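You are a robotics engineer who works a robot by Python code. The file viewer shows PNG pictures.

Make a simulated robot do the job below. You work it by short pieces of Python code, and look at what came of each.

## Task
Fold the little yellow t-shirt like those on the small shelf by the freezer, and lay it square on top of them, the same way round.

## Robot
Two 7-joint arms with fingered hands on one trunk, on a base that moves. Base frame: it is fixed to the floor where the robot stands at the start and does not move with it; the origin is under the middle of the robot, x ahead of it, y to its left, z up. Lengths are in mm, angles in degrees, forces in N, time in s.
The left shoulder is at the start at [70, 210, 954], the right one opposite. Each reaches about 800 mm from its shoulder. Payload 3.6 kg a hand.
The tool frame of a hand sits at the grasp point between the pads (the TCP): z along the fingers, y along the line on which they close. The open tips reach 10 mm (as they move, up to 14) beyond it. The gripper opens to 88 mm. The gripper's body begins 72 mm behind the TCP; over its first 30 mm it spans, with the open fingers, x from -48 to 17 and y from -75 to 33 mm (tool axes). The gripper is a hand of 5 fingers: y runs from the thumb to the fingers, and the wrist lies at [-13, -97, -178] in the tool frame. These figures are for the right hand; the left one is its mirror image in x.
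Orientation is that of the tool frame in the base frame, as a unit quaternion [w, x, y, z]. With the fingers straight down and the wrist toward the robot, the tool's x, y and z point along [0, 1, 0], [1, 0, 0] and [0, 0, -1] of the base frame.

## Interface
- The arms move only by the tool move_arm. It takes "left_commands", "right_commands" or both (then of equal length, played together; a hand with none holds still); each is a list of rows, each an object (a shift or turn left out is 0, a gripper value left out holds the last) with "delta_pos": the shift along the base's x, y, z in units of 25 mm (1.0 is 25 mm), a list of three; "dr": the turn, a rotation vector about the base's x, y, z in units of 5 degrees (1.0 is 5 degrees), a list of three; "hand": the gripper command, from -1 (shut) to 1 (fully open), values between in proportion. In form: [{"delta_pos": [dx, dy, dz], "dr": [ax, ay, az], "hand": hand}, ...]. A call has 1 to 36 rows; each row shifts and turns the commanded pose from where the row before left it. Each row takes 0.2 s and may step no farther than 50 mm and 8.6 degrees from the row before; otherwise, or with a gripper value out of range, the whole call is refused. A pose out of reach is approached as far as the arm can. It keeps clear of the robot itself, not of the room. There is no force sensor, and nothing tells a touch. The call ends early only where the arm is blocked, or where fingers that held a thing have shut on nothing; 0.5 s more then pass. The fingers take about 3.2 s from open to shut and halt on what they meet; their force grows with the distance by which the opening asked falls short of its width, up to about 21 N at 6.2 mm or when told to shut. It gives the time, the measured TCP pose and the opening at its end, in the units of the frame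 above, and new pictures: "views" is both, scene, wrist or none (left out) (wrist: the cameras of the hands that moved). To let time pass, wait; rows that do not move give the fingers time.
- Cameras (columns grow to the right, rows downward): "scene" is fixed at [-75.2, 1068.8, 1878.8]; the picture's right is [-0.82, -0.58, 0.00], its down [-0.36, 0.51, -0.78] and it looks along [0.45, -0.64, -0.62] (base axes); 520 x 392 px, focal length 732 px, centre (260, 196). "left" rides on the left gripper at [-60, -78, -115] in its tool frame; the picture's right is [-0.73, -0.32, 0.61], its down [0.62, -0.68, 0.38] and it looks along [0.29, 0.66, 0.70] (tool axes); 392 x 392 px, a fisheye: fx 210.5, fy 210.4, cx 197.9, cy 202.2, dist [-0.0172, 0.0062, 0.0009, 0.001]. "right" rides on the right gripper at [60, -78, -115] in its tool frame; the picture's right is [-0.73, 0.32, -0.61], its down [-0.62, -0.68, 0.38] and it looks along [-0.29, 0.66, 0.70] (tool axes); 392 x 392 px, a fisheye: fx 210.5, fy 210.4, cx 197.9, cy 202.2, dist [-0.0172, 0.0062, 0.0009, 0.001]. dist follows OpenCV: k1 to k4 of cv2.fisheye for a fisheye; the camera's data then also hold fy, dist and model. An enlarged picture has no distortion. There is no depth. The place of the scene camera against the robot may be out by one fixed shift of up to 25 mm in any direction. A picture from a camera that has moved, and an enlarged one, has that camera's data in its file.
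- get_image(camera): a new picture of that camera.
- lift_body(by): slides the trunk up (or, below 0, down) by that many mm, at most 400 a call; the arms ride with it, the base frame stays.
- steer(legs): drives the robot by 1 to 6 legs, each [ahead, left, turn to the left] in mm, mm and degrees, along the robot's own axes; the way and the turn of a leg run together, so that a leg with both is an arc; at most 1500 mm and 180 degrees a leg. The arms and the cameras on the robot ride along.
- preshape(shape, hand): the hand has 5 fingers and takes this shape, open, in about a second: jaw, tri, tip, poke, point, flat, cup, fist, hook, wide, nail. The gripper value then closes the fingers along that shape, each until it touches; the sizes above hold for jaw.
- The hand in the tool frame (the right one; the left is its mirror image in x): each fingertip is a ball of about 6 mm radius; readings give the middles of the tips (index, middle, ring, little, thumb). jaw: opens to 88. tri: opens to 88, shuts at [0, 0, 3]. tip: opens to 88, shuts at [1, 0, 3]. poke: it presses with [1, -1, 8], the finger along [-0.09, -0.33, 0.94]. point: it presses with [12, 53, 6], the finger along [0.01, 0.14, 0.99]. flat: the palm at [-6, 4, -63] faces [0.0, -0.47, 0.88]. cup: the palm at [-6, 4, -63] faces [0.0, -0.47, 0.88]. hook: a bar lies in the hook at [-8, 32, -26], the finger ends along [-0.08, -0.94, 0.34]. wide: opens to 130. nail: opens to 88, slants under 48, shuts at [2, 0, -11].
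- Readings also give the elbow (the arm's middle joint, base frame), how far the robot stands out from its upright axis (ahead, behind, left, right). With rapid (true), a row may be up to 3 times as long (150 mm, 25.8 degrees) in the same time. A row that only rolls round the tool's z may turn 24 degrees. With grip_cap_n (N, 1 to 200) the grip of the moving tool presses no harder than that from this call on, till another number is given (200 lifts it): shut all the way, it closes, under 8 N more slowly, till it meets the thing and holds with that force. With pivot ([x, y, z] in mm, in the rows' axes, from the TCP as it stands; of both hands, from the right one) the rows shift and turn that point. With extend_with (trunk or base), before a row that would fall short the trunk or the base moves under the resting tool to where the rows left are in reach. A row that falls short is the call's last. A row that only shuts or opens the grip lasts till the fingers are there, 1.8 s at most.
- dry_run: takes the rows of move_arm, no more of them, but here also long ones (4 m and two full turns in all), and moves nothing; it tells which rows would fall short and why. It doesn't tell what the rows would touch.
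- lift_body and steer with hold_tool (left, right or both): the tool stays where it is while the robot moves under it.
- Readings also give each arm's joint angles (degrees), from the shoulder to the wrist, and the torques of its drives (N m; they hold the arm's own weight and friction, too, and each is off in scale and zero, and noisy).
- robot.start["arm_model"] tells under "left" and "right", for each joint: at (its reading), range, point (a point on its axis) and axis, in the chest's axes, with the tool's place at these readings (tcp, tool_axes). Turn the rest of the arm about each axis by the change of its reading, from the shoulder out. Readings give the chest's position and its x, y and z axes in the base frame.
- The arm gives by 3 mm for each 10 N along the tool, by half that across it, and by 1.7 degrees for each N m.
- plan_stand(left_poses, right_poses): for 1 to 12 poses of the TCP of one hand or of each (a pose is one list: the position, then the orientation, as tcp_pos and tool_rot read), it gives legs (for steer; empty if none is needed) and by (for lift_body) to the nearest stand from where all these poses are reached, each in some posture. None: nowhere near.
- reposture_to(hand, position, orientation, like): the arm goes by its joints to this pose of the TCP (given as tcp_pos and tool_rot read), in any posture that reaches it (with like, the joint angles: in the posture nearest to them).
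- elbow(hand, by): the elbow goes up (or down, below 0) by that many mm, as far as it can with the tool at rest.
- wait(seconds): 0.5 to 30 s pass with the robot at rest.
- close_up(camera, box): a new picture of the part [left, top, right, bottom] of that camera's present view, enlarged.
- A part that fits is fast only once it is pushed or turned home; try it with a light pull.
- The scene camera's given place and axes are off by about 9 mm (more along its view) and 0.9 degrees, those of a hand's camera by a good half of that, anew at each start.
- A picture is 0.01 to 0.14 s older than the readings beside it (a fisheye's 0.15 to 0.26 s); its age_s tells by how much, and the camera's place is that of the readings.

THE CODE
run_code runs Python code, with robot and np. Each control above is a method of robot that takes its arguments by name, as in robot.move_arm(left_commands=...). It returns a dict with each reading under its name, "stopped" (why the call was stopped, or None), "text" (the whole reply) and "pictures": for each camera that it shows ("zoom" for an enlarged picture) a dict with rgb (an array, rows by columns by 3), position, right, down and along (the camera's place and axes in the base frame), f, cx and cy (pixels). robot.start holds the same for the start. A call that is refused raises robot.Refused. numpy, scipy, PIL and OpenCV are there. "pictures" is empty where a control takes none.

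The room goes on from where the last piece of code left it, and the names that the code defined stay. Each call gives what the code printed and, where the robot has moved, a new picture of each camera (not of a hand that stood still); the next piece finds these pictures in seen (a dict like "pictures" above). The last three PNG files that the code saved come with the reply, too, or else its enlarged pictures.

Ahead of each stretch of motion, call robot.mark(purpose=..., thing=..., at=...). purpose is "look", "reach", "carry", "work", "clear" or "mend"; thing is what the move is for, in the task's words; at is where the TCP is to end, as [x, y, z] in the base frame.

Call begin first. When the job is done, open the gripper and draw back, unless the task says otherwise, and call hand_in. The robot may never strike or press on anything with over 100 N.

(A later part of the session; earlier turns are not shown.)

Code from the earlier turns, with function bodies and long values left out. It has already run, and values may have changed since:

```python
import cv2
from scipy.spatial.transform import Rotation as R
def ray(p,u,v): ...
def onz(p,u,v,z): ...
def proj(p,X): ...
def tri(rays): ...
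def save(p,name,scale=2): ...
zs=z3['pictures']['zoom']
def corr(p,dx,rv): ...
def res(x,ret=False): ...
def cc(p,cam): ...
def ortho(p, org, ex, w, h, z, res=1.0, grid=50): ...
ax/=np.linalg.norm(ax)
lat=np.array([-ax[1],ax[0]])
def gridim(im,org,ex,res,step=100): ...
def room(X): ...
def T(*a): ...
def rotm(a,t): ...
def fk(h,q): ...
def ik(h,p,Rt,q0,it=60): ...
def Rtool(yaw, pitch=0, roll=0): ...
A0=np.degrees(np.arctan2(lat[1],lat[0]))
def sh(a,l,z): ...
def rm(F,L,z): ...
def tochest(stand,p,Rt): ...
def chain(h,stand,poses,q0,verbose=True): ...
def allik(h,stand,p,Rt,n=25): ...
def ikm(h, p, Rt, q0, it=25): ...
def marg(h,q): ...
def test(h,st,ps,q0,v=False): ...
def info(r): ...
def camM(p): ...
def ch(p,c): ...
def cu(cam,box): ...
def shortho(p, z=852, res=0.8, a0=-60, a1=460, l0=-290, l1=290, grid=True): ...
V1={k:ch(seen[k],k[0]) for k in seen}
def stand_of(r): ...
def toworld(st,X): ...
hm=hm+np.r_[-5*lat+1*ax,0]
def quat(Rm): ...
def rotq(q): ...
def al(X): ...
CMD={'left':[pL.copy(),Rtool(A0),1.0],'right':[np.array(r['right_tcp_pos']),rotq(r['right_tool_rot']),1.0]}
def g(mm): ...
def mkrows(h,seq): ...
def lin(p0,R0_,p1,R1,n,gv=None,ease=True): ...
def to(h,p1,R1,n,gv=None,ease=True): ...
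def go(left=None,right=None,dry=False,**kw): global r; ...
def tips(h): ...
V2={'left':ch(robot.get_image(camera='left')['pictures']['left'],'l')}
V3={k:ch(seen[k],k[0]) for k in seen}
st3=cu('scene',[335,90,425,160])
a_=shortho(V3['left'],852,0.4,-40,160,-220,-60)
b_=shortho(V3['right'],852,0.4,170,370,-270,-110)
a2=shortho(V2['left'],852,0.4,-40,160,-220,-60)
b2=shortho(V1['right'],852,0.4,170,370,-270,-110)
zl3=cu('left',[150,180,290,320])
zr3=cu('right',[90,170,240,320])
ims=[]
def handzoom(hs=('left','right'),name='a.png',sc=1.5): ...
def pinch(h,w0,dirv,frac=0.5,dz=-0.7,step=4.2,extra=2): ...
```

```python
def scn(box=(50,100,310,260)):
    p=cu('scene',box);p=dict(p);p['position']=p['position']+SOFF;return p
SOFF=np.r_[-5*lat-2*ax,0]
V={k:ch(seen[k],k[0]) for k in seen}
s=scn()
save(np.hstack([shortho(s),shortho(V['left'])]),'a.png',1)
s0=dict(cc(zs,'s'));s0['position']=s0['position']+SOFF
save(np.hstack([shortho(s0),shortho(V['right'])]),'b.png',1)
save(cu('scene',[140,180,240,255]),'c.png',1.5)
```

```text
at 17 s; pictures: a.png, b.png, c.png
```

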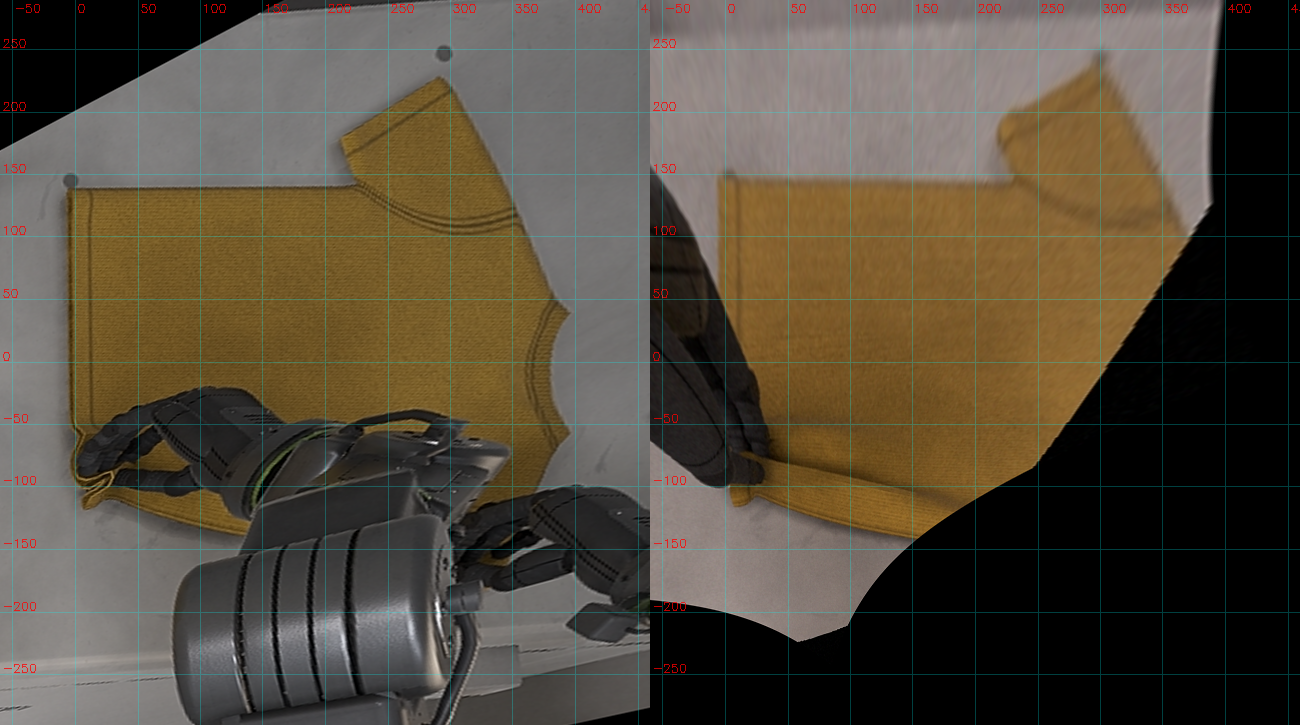

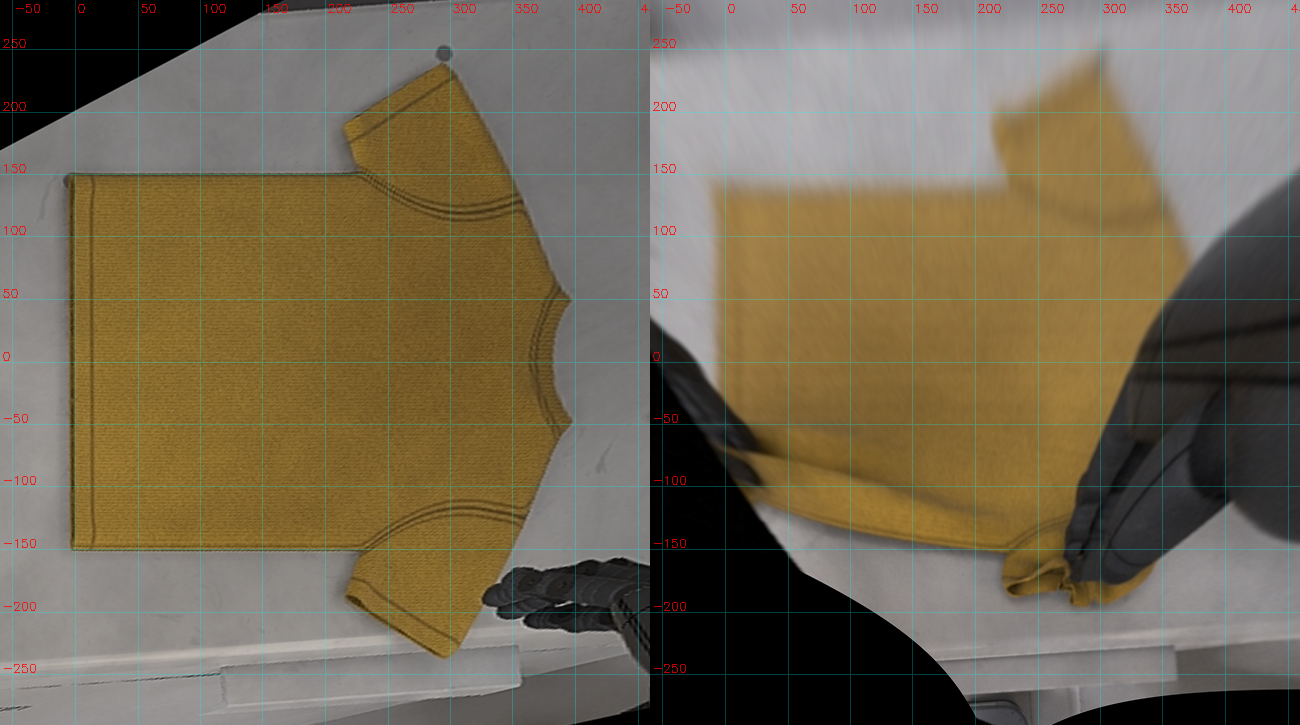

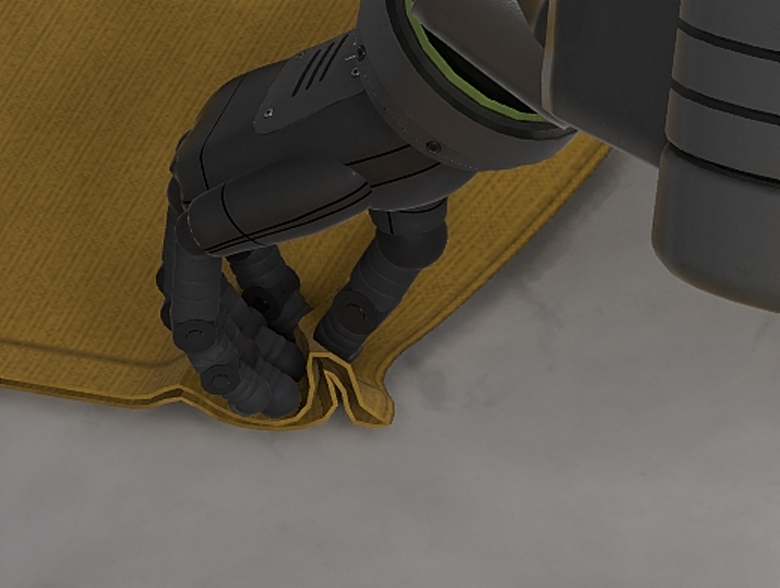

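```python
robot.mark(purpose='mend',thing='smaller pinch at the near hem corner',at=sh(25,-140,860).round().tolist())
p0,R0_,_=CMD['left']
p1=sh(25,-106,862.5);p2=sh(25,-140,862.5);p3=sh(25,-140,860)
seq=lin(p0,R0_,p1,Rtool(A0,10),4,g(19),ease=False)+lin(p1,Rtool(A0,10),p2,Rtool(A0,10),4,g(19),ease=False)+lin(p2,Rtool(A0,10),p3,Rtool(A0),2,g(19),ease=False)
go(seq,views='wrist')
handzoom(('left',));save(cu('scene',[140,180,240,255]),'c.png',1.5);save(shortho(scn()),'b.png',1)
```

```text
t 19.9 stopped None base [283.2, -84.3, 24.5] chest [284.5, -82.7, 1084.0]
  left [703.5 209.2 861.7] gap 18.9 q [114, 33, -126, 119, 54, -58, 97] elb [ 548.  162. 1177.]
  right [766.2 -37.3 860.8] gap 6.5 q [116, 46, -129, 132, -131, 66, -78] elb [ 504. -611. 1167.]
   left al [  24.2 -138.9  861.7] err [-0.8  1.1  1.7] rot err [-0.1 -0.1 -0. ]
     tips [[-5.2, 14.8, 3.7], [7.9, 14.5, 3.4], [22.8, 15.8, 0.1], [36.0, 18.5, -9.6], [-0.2, -18.1, 3.2]] tau [10.78, -1.54, 3.02, -0.59, 0.23, 0.04, -0.06]
at 20 s; pictures: scene, left, a.png, c.png, b.png
```

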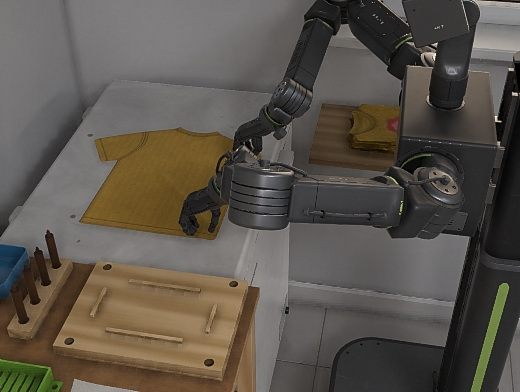

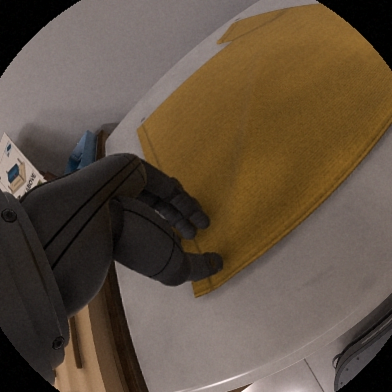

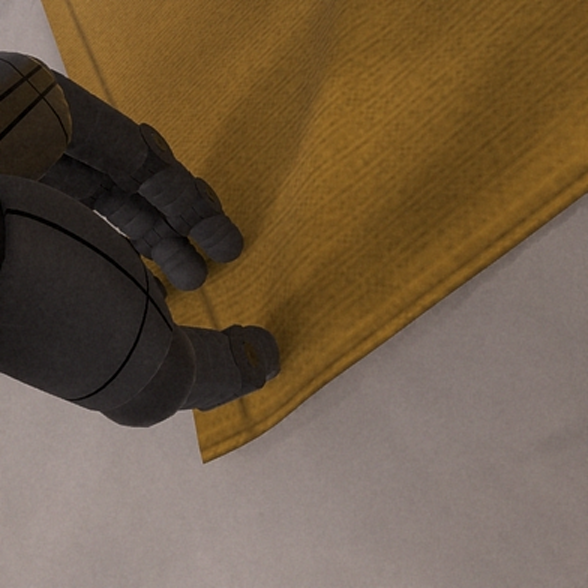

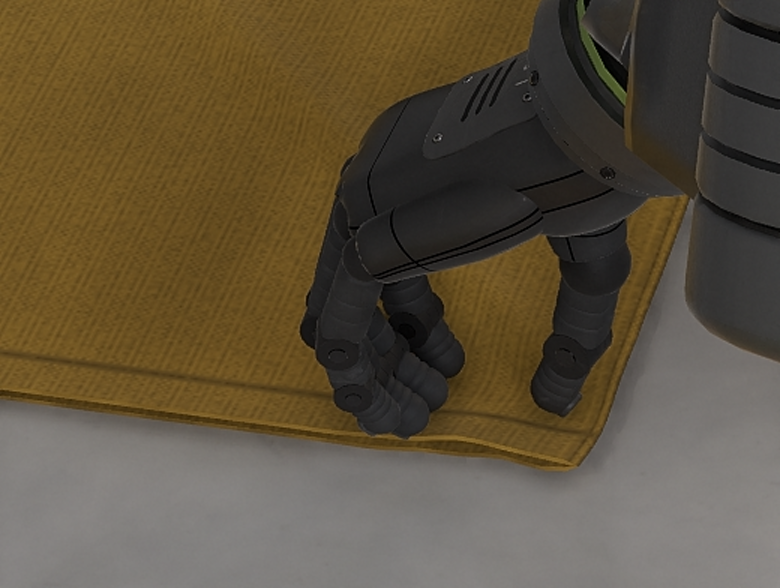

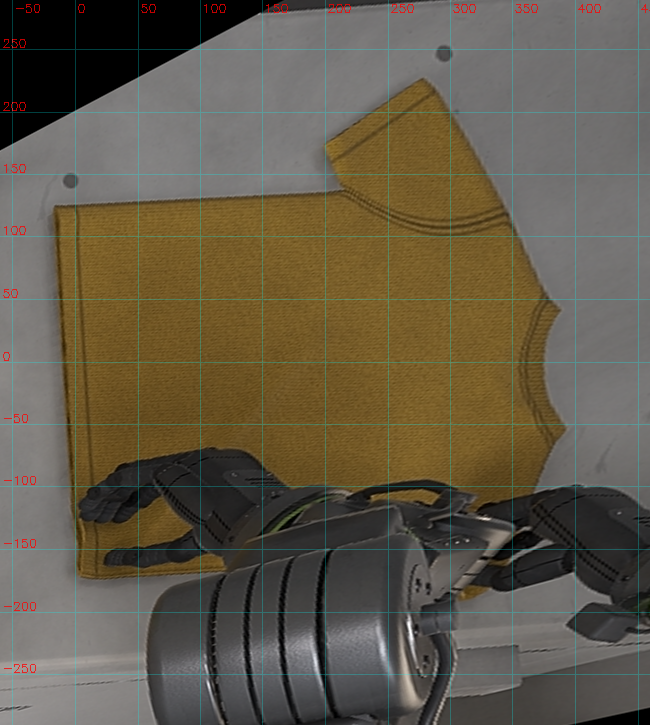

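```python
p0=CMD['left'][0]
seq=[(sh(26,-142,867),Rtool(A0),None),(sh(29,-152,867),Rtool(A0),None),(sh(29,-154,862),Rtool(A0),None),(sh(29,-154,859.5),Rtool(A0),None)]
seq+=[seq[-1]]
pp=seq[-1][0]
for k,w in enumerate((15,11,7,3,0,0,0)):
    seq.append((pp+np.r_[lat*min(9,2.2*(k+1)),0],Rtool(A0),g(w)))
go(seq,views='wrist')
handzoom(('left',));save(cu('scene',[150,180,250,255]),'c.png',1.5)
```

```text
t 23.3 stopped None base [283.2, -84.3, 24.5] chest [284.3, -82.7, 1084.0]
  left [700.4 203.9 861.1] gap 5.3 q [113, 33, -125, 120, 54, -59, 98] elb [ 549.  161. 1174.]
  right [766.2 -37.2 860.8] gap 6.5 q [116, 46, -129, 132, -131, 66, -78] elb [ 504. -611. 1167.]
   left al [  28.1 -143.7  861.1] err [-0.9  1.3  1.6] rot err [-0.1 -0.2  0.1]
     tips [[-7.5, 9.4, 3.2], [10.0, 8.3, 1.8], [23.3, 3.6, -0.1], [36.1, 5.6, -9.8], [-1.1, 1.4, -1.2]] tau [10.66, -1.31, 3.43, -0.43, 0.02, 0.1, -0.07]
at 23 s; pictures: scene, left, a.png, c.png
```

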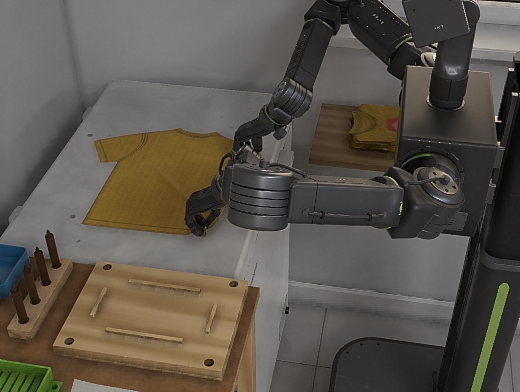

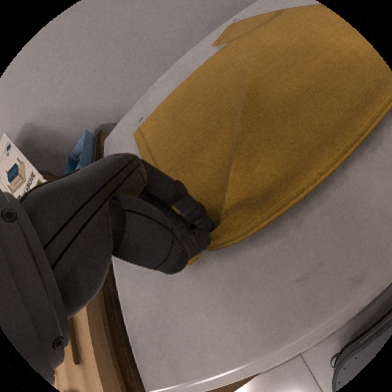

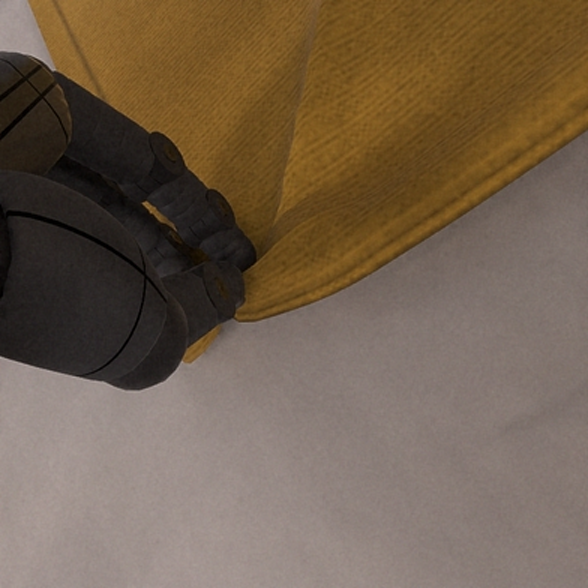

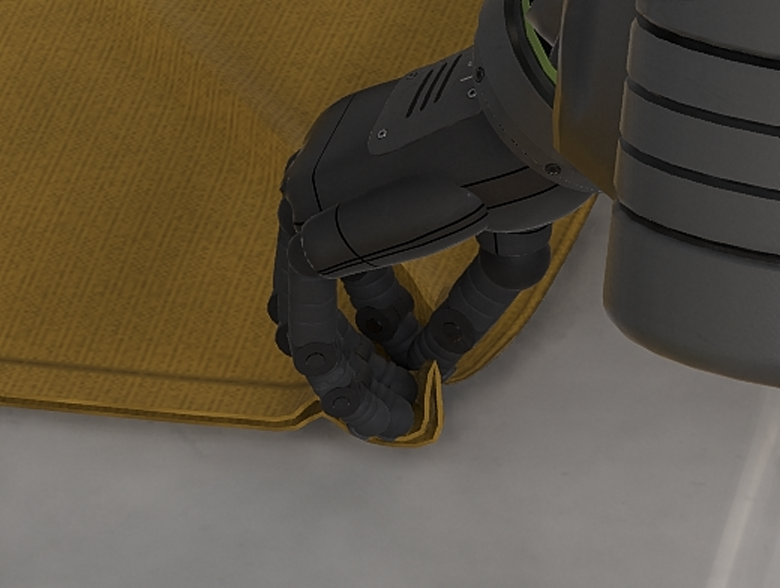

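```python
save(shortho(scn(),res=0.6),'b.png',1)
```

```text
at 23 s; pictures: b.png
```

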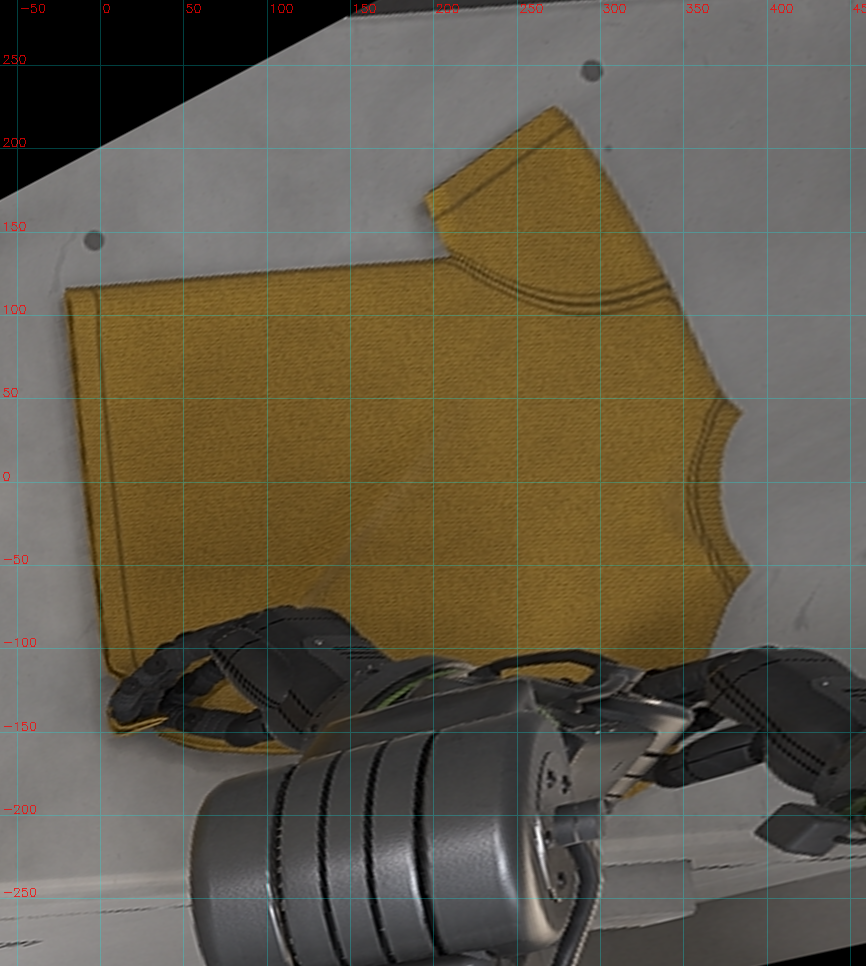

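```python
def reframe(a,l,deg):
    global hm,ax,lat,A0
    hm=sh(a,l,851.5);A0=A0+deg;t=np.radians(A0);lat=np.array([np.cos(t),np.sin(t)]);ax=np.array([lat[1],-lat[0]])
Aold=A0
reframe(-9,-34,4.3)
print(A0,al(CMD['left'][0]),al(CMD['right'][0]))
def arc(h,a1,l1,z1,H,R1,n):
    p0,R0_,_=CMD[h];a0,l0,z0=al(p0);rv=R.from_matrix(R1@R0_.T).as_rotvec();o=[]
    for k in range(1,n+1):
        s=k/n;c=0.7*(1-np.cos(np.pi*s))/2+0.3*s
        o.append((sh(a0+(a1-a0)*c,l0+(l1-l0)*c,z0+(z1-z0)*s+H*np.sin(np.pi*s)),R.from_rotvec(rv*c).as_matrix()@R0_,None))
    return o
sl=arc('left',29,-60,875,22,Rtool(Aold+2,-25),14);sr=arc('right',275,-20,877,54,Rtool(Aold+2,-25),14)
d=robot.dry_run(left_commands=mkrows('left',sl)[0],right_commands=mkrows('right',sr)[0]);print(d['text'][:300])
if d['text'].startswith('every'):
    robot.mark(purpose='work',thing='fold the near side of the t-shirt in',at=sr[-1][0].round().tolist())
    go(sl,sr,views='wrist')
    handzoom();save(cu('scene',[120,120,280,250]),'c.png',2);save(shortho(scn()),'b.png',1)
```

```text
25.022369806045273 [  29.5703964  -113.53674144  859.5       ] [ 275.2002839  -154.36869417  859.3       ]
every row is in reach
left fingertips at the last pose, as now bent (base frame): [[758.0, 223.0, 868.0], [751.0, 238.0, 870.0], [743.0, 249.0, 873.0], [744.0, 264.0, 881.0], [750.0, 226.0, 875.0]]
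right fingertips at the last pose, as now bent (base frame): [[893.0, 28.0, 870.0], [897.0, 14.0, 873.
t 26.8 stopped None base [283.2, -84.3, 24.5] chest [286.3, -81.8, 1083.6]
  left [748.7 227.1 875.2] gap 4.9 q [109, 24, -119, 85, 99, -64, 56] elb [ 573.  115. 1165.]
  right [888.4  20.5 876.7] gap 4.2 q [107, 28, -119, 76, -79, 65, -134] elb [ 565. -527. 1152.]
   left al [ 28.2 -58.6 875.2] err [-0.8  1.4  0.2] rot err [ 0.1  0.1 -0.2]
     tips [[-4.0, 9.4, 3.4], [10.0, 8.3, 1.8], [22.8, 2.2, -0.3], [36.2, 4.8, -9.7], [-0.2, 2.4, -1.9]] tau [15.5, -0.75, 4.85, -2.24, -0.17, 0.15, 0.06]
   right al [274.5 -19.4 876.7] err [-0.5  0.6 -0.3] rot err [ 0.1 -0.1 -0.2]
     tips [[7.7, 10.8, 2.5], [-9.5, 6.8, 2.0], [-22.2, 3.9, -0.2], [-36.6, 6.1, -9.0], [1.7, 2.0, -1.4]] tau [14.71, -1.47, 4.57, -2.28, -0.26, -0.18, -0.05]
at 27 s; pictures: scene, right, left, a.png, c.png, b.png
```

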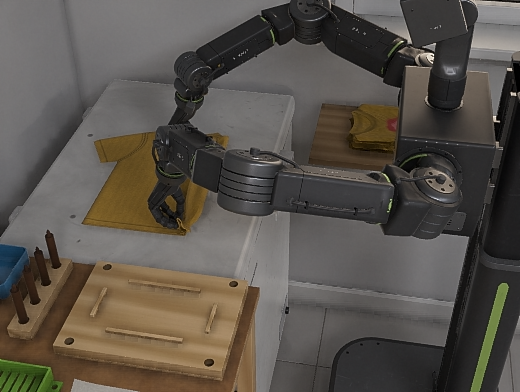

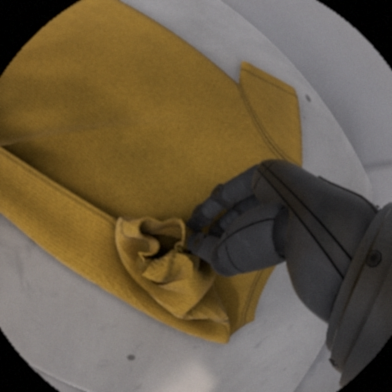

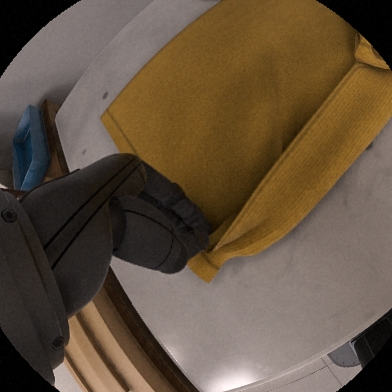

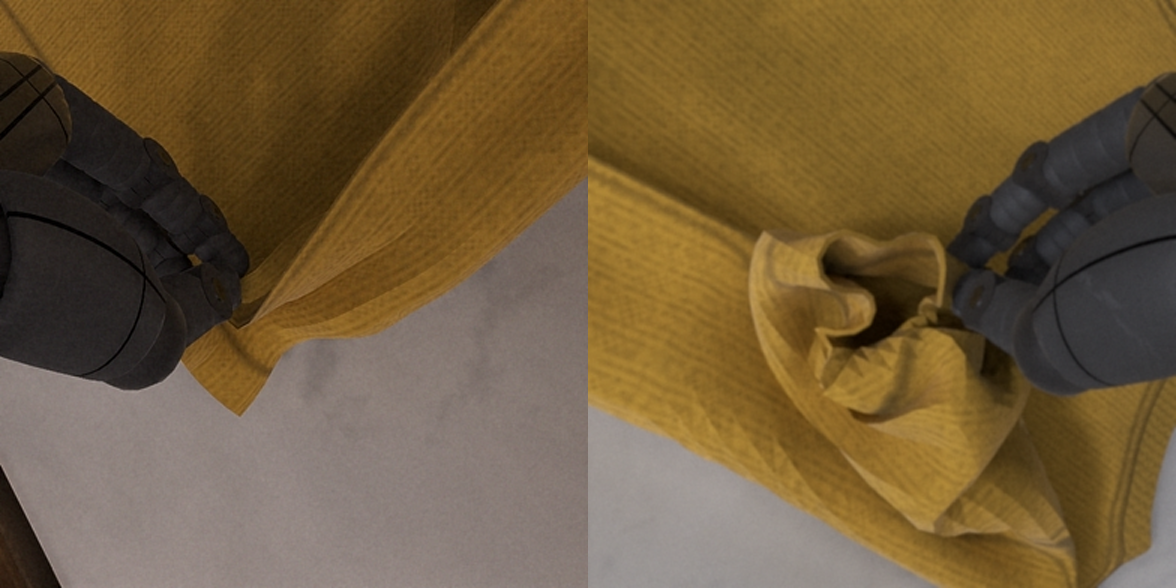

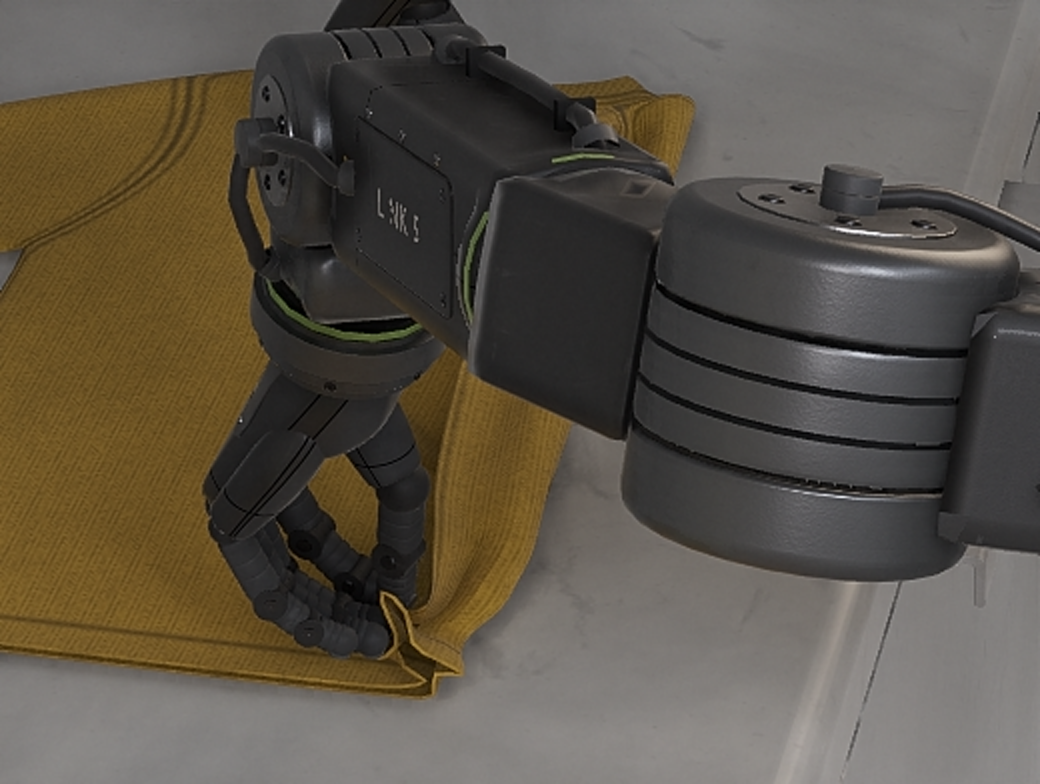

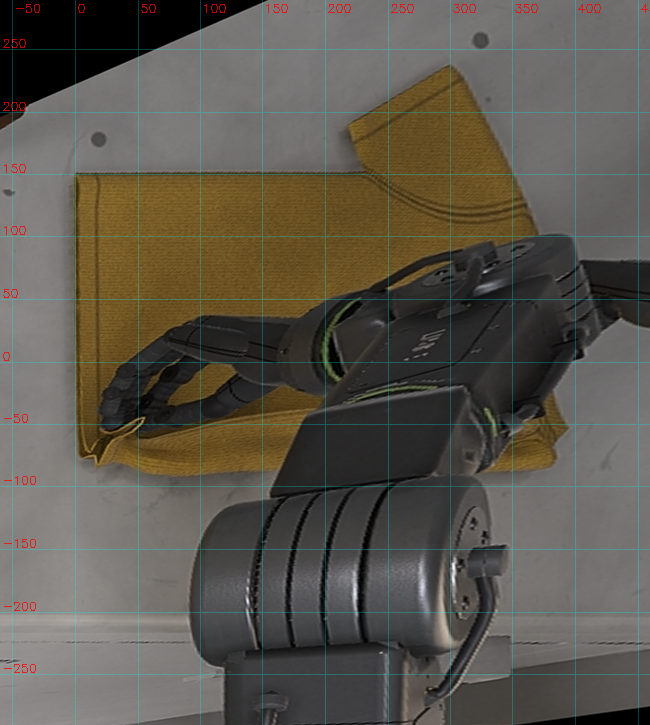

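```python
robot.mark(purpose='clear',thing='near side of the t-shirt',at=sh(275,20,876).round().tolist())
sl=to('left',sh(29,-25,873),Rtool(Aold+2,-5),7,g(36),ease=False);sr=to('right',sh(275,15,876),Rtool(Aold+2,-5),7,g(36),ease=False)
go(sl,sr,views='wrist')
handzoom();save(cu('scene',[120,120,280,250]),'c.png',2)
```

```text
t 28.8 stopped None base [283.2, -84.3, 24.5] chest [286.3, -81.8, 1084.7]
  left [780.4 242.  872.8] gap 36.0 q [112, 25, -125, 95, 75, -52, 76] elb [ 566.  125. 1176.]
  right [920.   34.8 876.3] gap 35.2 q [110, 31, -124, 86, -102, 50, -115] elb [ 556. -543. 1162.]
   left al [ 28.1 -23.5 872.8] err [-0.9  1.5 -0.2] rot err [-0.   0.3 -0.1]
     tips [[-5.1, 24.4, 2.4], [9.2, 23.3, 4.1], [22.9, 24.0, -0.8], [36.2, 25.5, -10.3], [0.1, -25.1, 2.3]] tau [14.97, -0.64, 4.61, -2.0, -0.41, 0.12, 0.08]
   right al [274.9  15.3 876.3] err [-0.1  0.3  0.3] rot err [ 0.2  0.1 -0.1]
     tips [[5.4, 24.0, 3.0], [-8.7, 23.4, 3.0], [-23.3, 24.3, -0.3], [-36.2, 26.1, -10.1], [0.3, -25.9, 2.6]] tau [15.1, -0.79, 4.59, -1.74, -0.39, -0.18, -0.06]
at 29 s; pictures: scene, right, left, a.png, c.png
```

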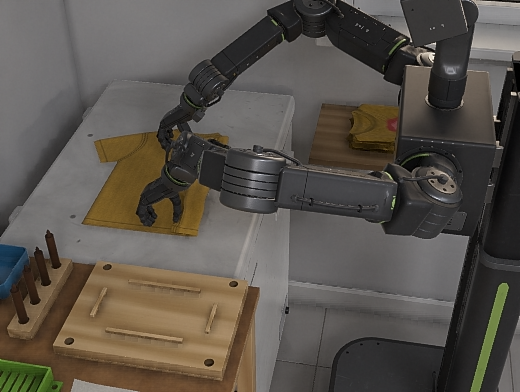

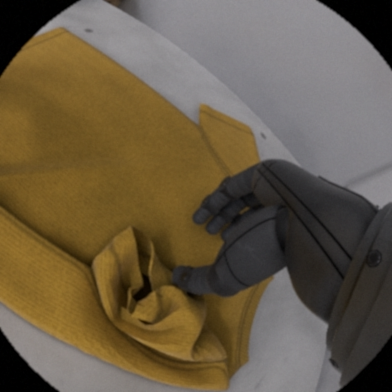

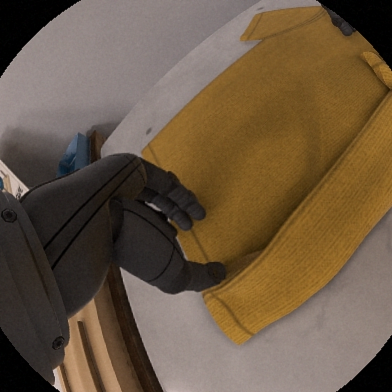

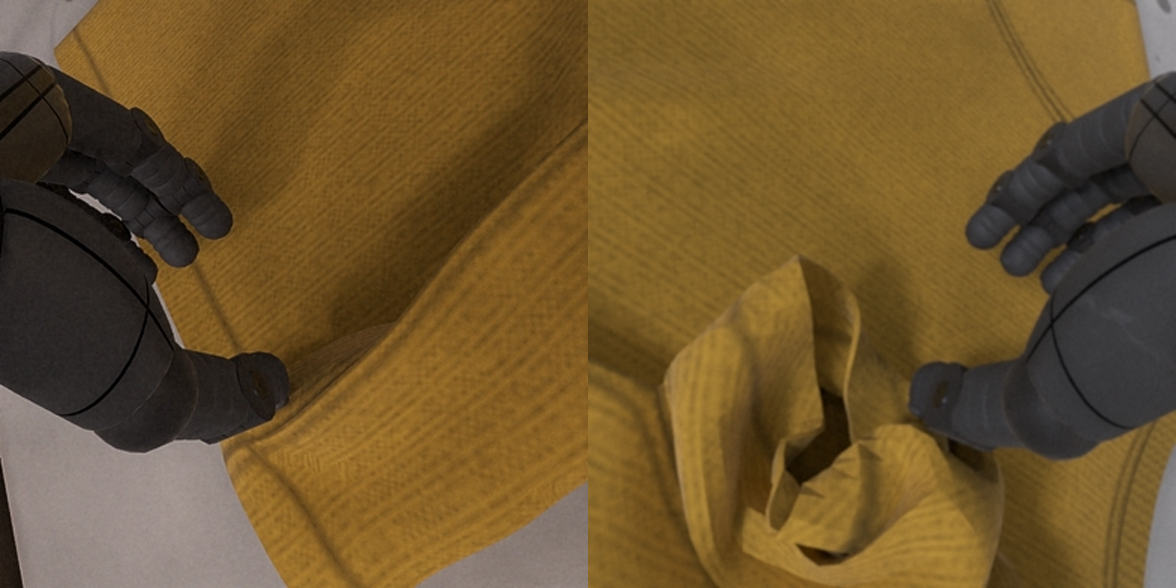

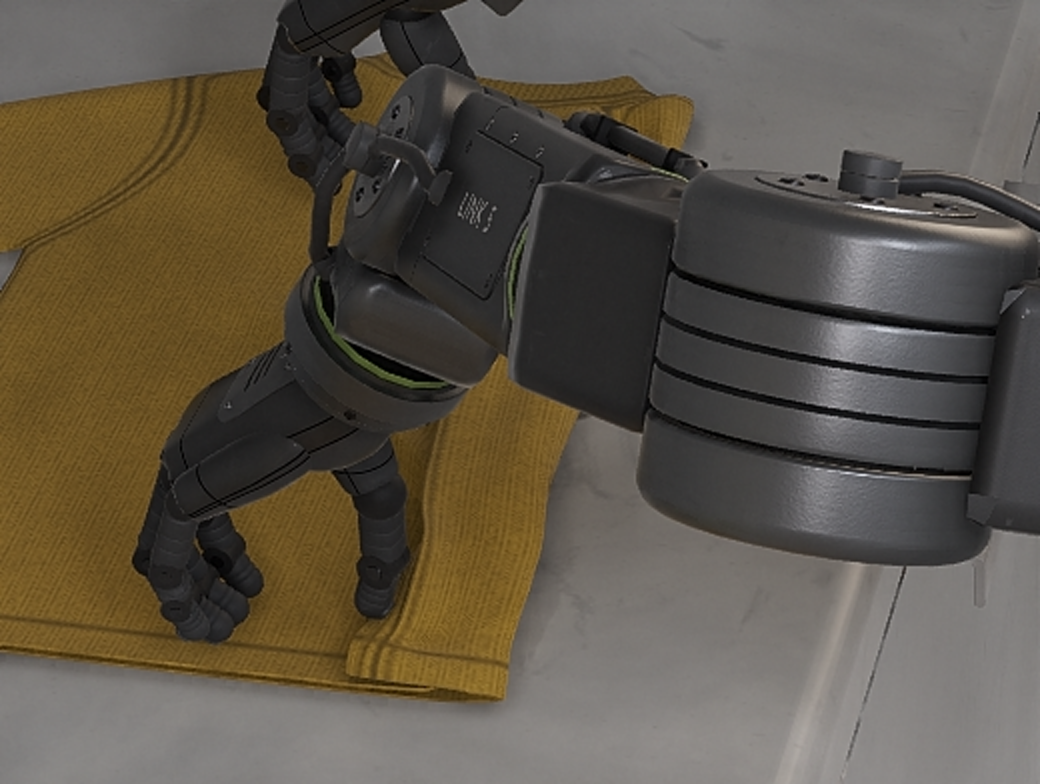

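```python
V={k:ch(seen[k],k[0]) for k in seen}
save(np.hstack([shortho(scn((120,150,260,260)),856,0.45,-30,230,-140,60),shortho(V['left'],856,0.45,-30,230,-140,60)]),'a.png',1)
zr=cu('right',[60,190,250,380])
save(shortho(zr,860,0.35,130,420,-140,80),'b.png',1)
save(cu('right',[80,210,240,370]),'c.png',2)
print(tips('left').round(1),tips('right').round(1))
```

```text
[[ 3.420e+01  3.000e-01  8.682e+02]
 [ 1.990e+01 -3.000e-01  8.666e+02]
 [ 6.200e+00  1.400e+00  8.714e+02]
 [-7.000e+00  4.300e+00  8.808e+02]
 [ 2.690e+01 -4.870e+01  8.728e+02]] [[270.5  39.2 871.2]
 [284.5  38.  871.2]
 [299.2  38.6 874.4]
 [312.2  40.7 883.9]
 [273.5 -10.7 876. ]]
at 29 s; pictures: a.png, b.png, c.png
```

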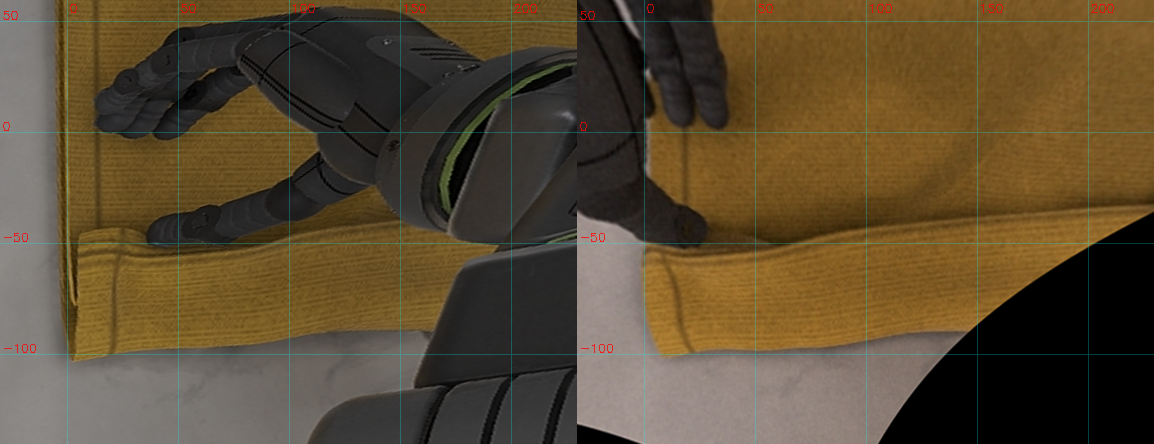

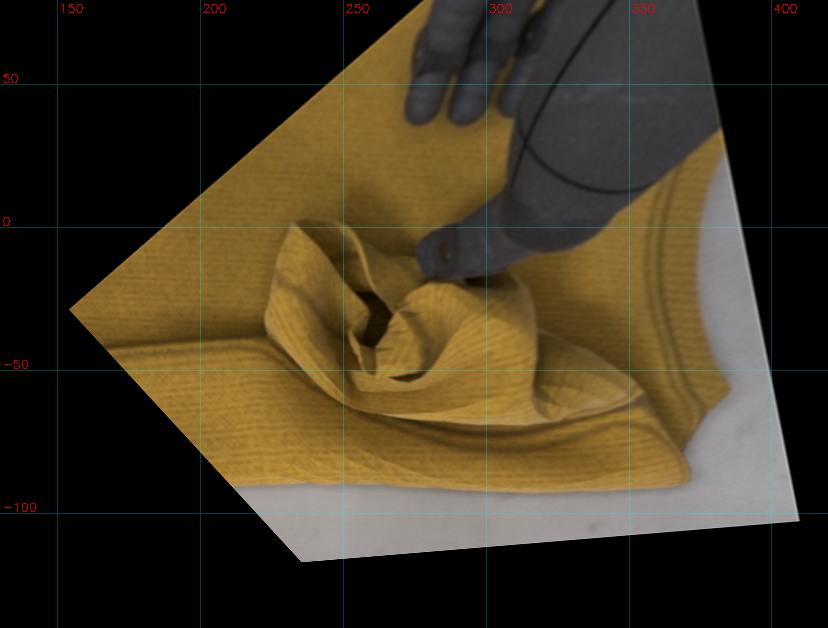

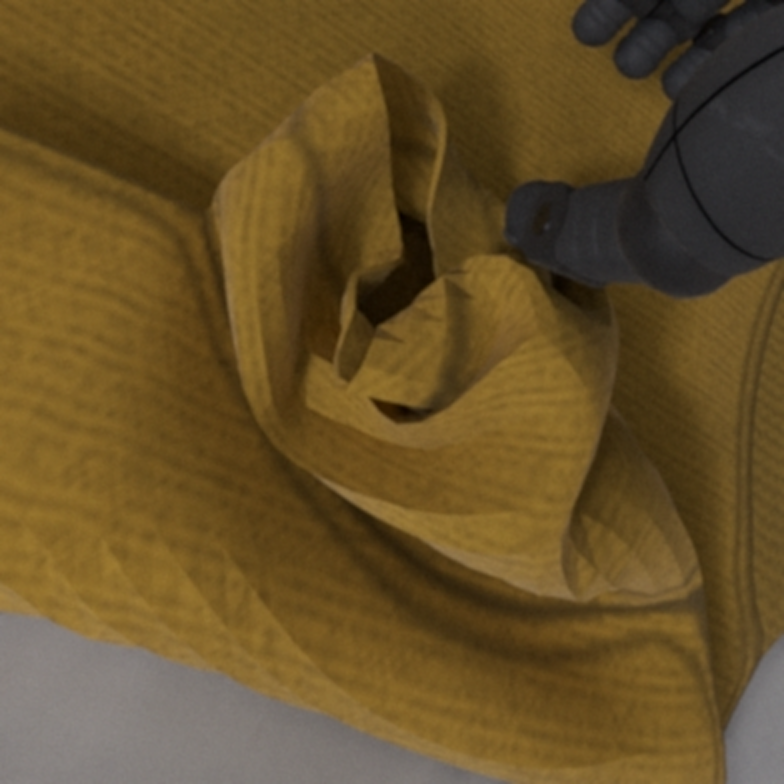

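```python
zr_prev=cu('right',[80,210,240,370])
robot.mark(purpose='mend',thing='bunched sleeve and curled hem edge',at=sh(262,-35,915).round().tolist())
Ra=Rtool(A0,0)
sl=to('left',sh(29,-25,892),Ra,2,ease=False);sl+=lin(sl[-1][0],Ra,sh(29,-50,895),Ra,3,g(30))
sr=to('right',sh(275,15,905),Ra,2,ease=False);sr+=lin(sr[-1][0],Ra,sh(265,-35,918),Ra,3,g(30))
go(sl,sr,views='wrist')
zr_now=cu('right',[70,170,230,330]);save(np.hstack([zr_prev['rgb'],zr_now['rgb']]),'a.png',2)
handzoom(('left',),'b.png');save(cu('scene',[140,170,240,245]),'c.png',1.5)
```

```text
t 30.7 stopped None base [283.2, -84.3, 24.5] chest [285.8, -82.0, 1083.6]
  left [757.6 231.  894.5] gap 29.8 q [117, 28, -126, 106, 67, -55, 89] elb [ 553.  137. 1196.]
  right [870.8  22.7 917.7] gap 30.1 q [119, 37, -125, 105, -110, 53, -104] elb [ 526. -571. 1193.]
   left al [ 28.4 -48.8 894.5] err [-0.6  1.2 -0.5] rot err [-0.4  0.1 -0. ]
     tips [[-5.5, 21.4, 3.1], [8.6, 21.4, 2.8], [22.8, 22.0, -0.4], [35.2, 24.1, -10.1], [-0.1, -21.3, 2.2]] tau [14.94, 0.21, 4.82, -1.75, -0.33, -0.07, 0.01]
   right al [265.  -34.4 917.7] err [ 0.   0.6 -0.3] rot err [ 0.  -0.2 -0.1]
     tips [[5.1, 20.7, 2.7], [-8.5, 20.5, 2.8], [-23.4, 22.0, -0.2], [-36.9, 23.5, -11.3], [-0.1, -21.1, 2.9]] tau [13.05, -1.5, 5.28, -1.29, -0.37, -0.02, -0.1]
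at 31 s; pictures: scene, right, left, a.png, b.png, c.png
```

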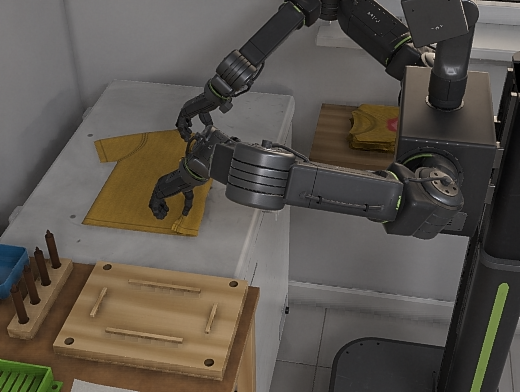

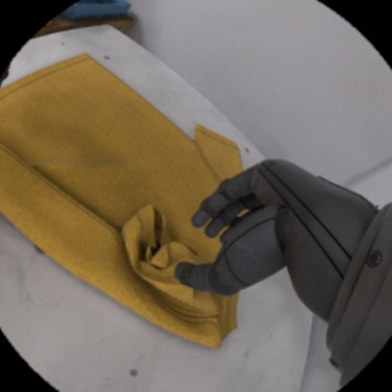

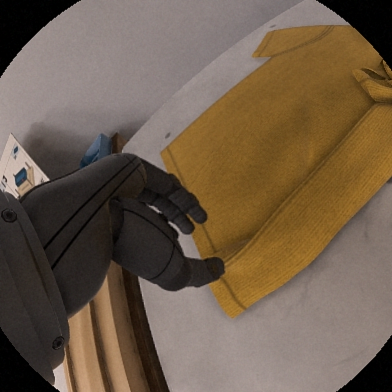

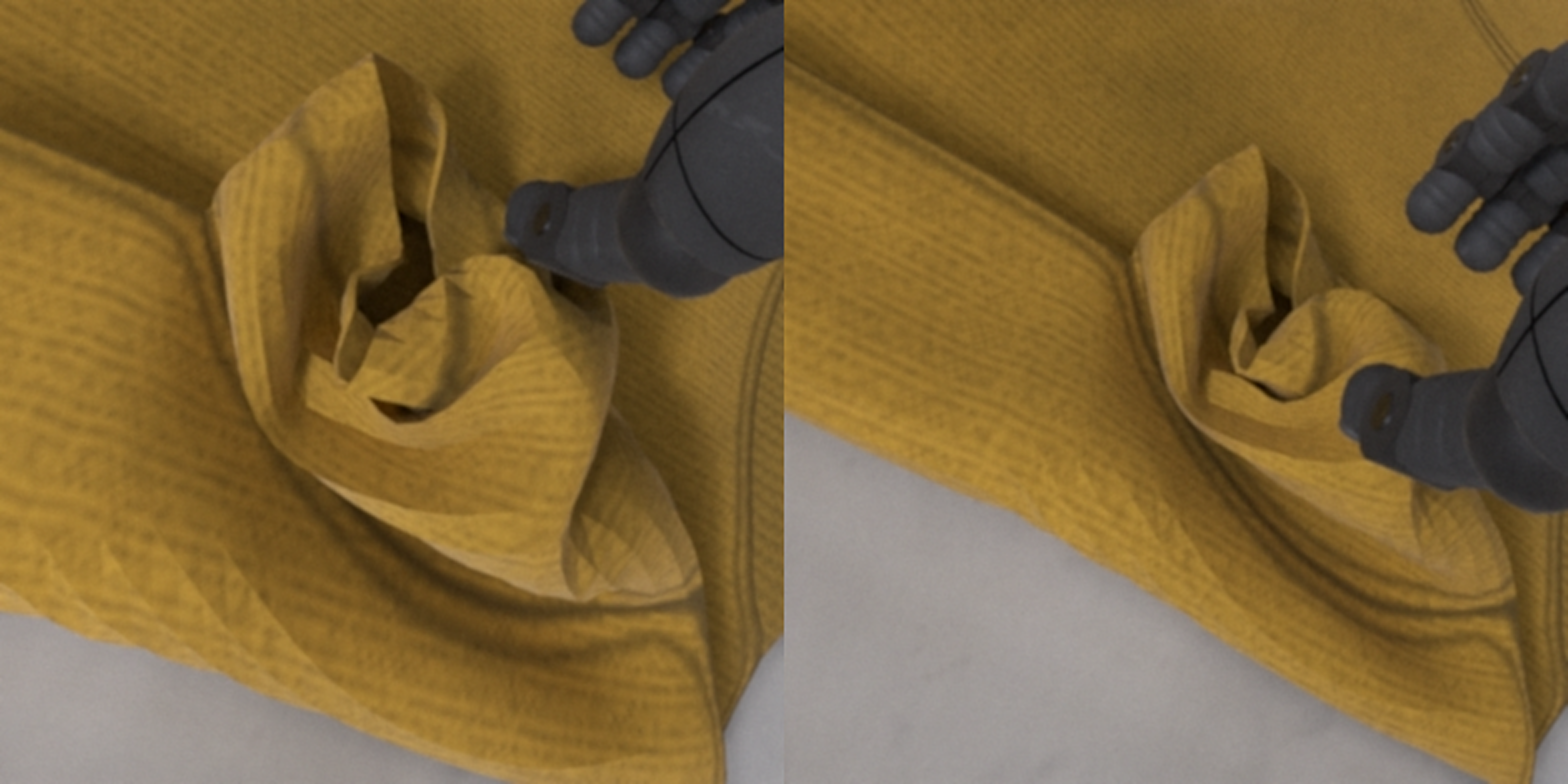

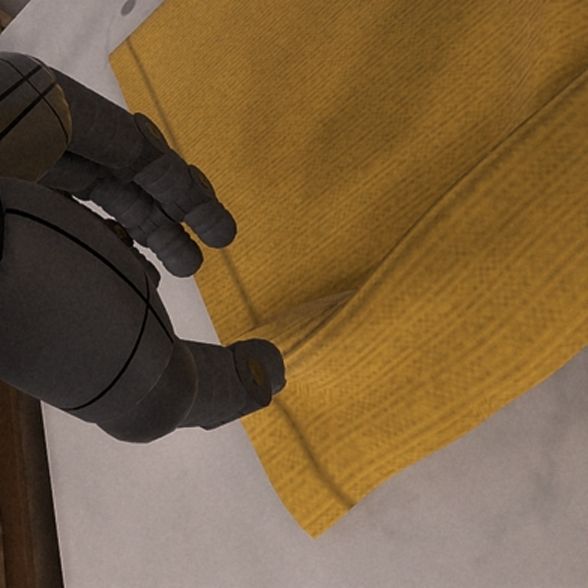

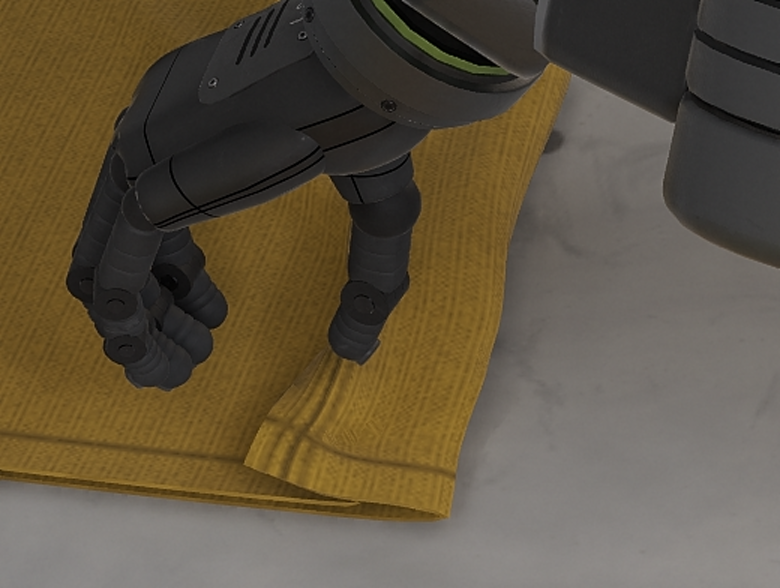

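```python
for nm,a,b in(('botcorner',(375,55),(470,147)),('point',(310,353),(428,372)),('point2',(305,405),(423,402)),('junction',(345,380),(456,372)),('c1',(445,280),(526,300)),('sh',(575,595),(641,560)),('pit',(212,212),(347,258)),('c2',(358,280),(462,308)),('shseam',(700,590),(727,590))):
    X,e=tri([ray(zr_prev,a[0]/2,a[1]/2),ray(zr_now,b[0]/2,b[1]/2)]);print(nm,al(X).round(1),np.round(e,1))
save(cu('right',[120,200,210,290]),'a.png',2.2)
zl_=cu('left',[335,45,392,115]);save(zl_,'b.png',2)
save(cu('scene',[190,125,240,175]),'c.png',1.5)
```

```text
botcorner [231.4  -1.  868.1] [0.3 0.3]
point [253.1 -50.1 857.9] [0.5 0.5]
point2 [255.3 -57.1 860.6] [0.1 0.1]
junction [255.8 -51.6 871.3] [0.5 0.5]
c1 [259.5 -33.2 881.6] [1.1 1.1]
sh [312.1 -65.4 874.5] [0.9 0.9]
pit [224.3 -37.2 854.8] [0.3 0.3]
c2 [250.4 -37.7 868.7] [0.4 0.4]
shseam [343.7 -58.6 869.9] [0.6 0.6]
at 31 s; pictures: a.png, b.png, c.png
```

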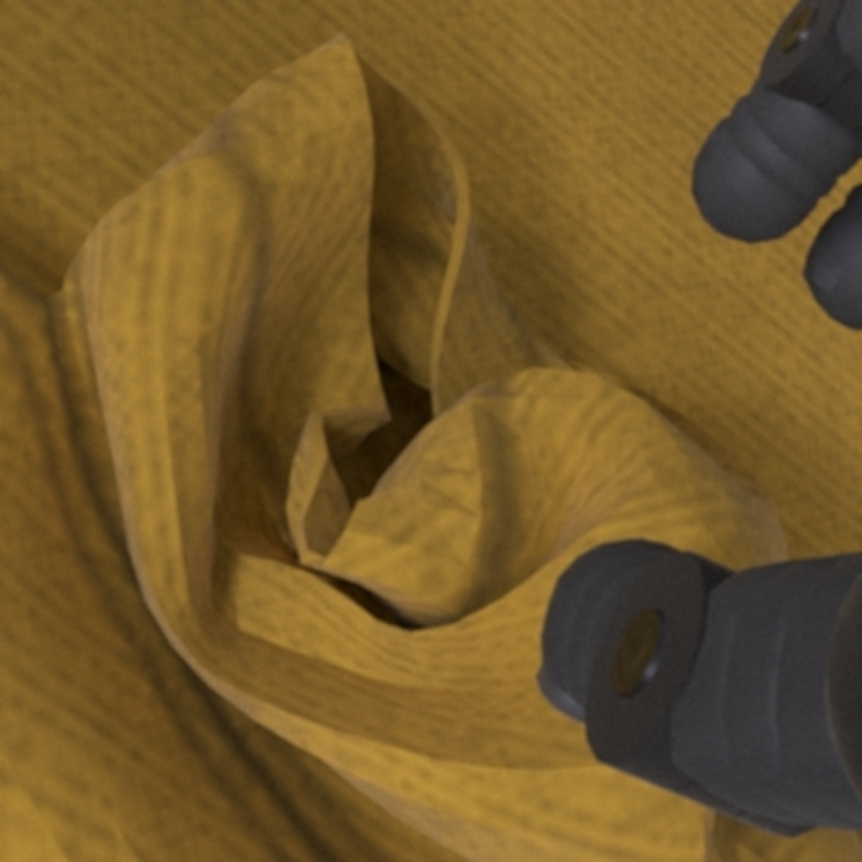

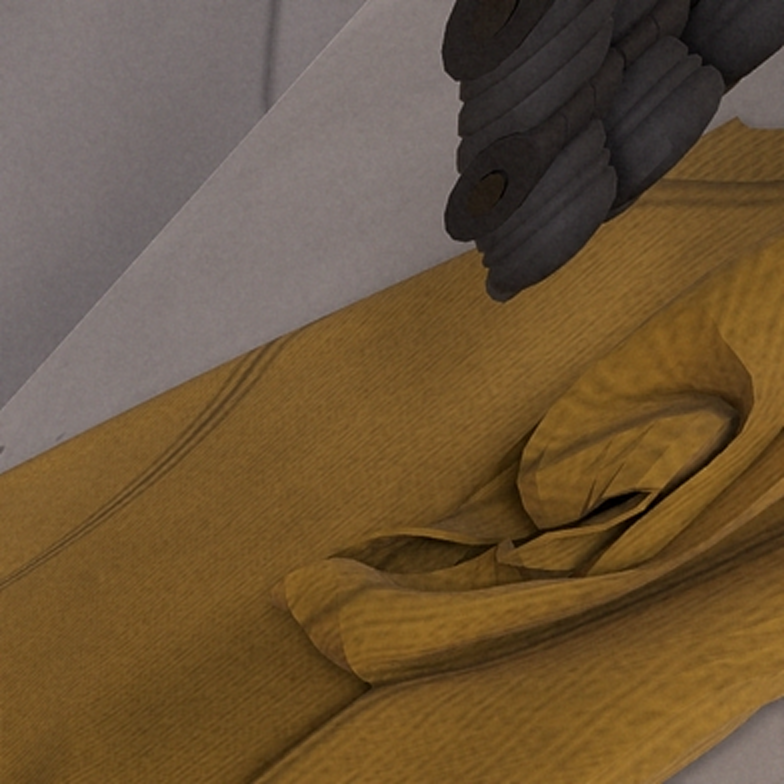

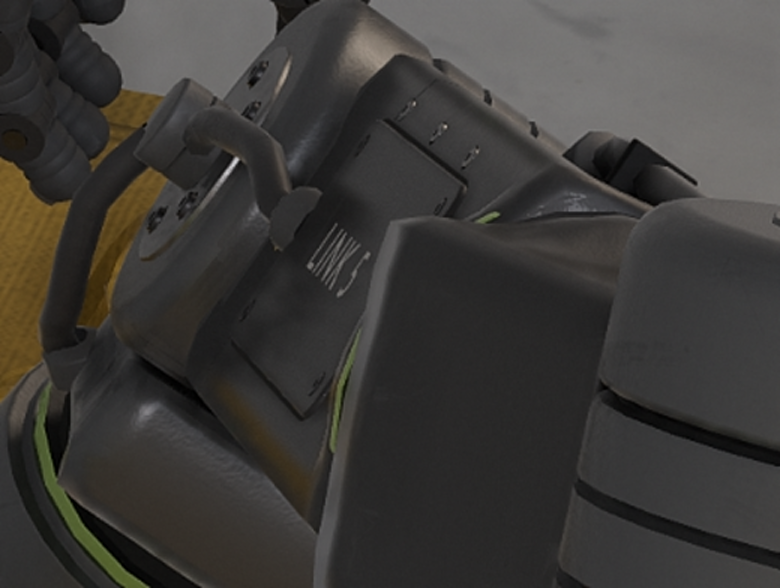

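```python
zh=cu('left',[185,225,285,325]);zsn=scn((160,205,210,243))
save(zh,'a.png',2);save(zsn,'b.png',2)
save(np.hstack([shortho(zsn,856,0.25,-20,120,-130,10),shortho(zh,856,0.25,-20,120,-130,10)]),'c.png',1)
```

```text
at 31 s; pictures: a.png, b.png, c.png
```

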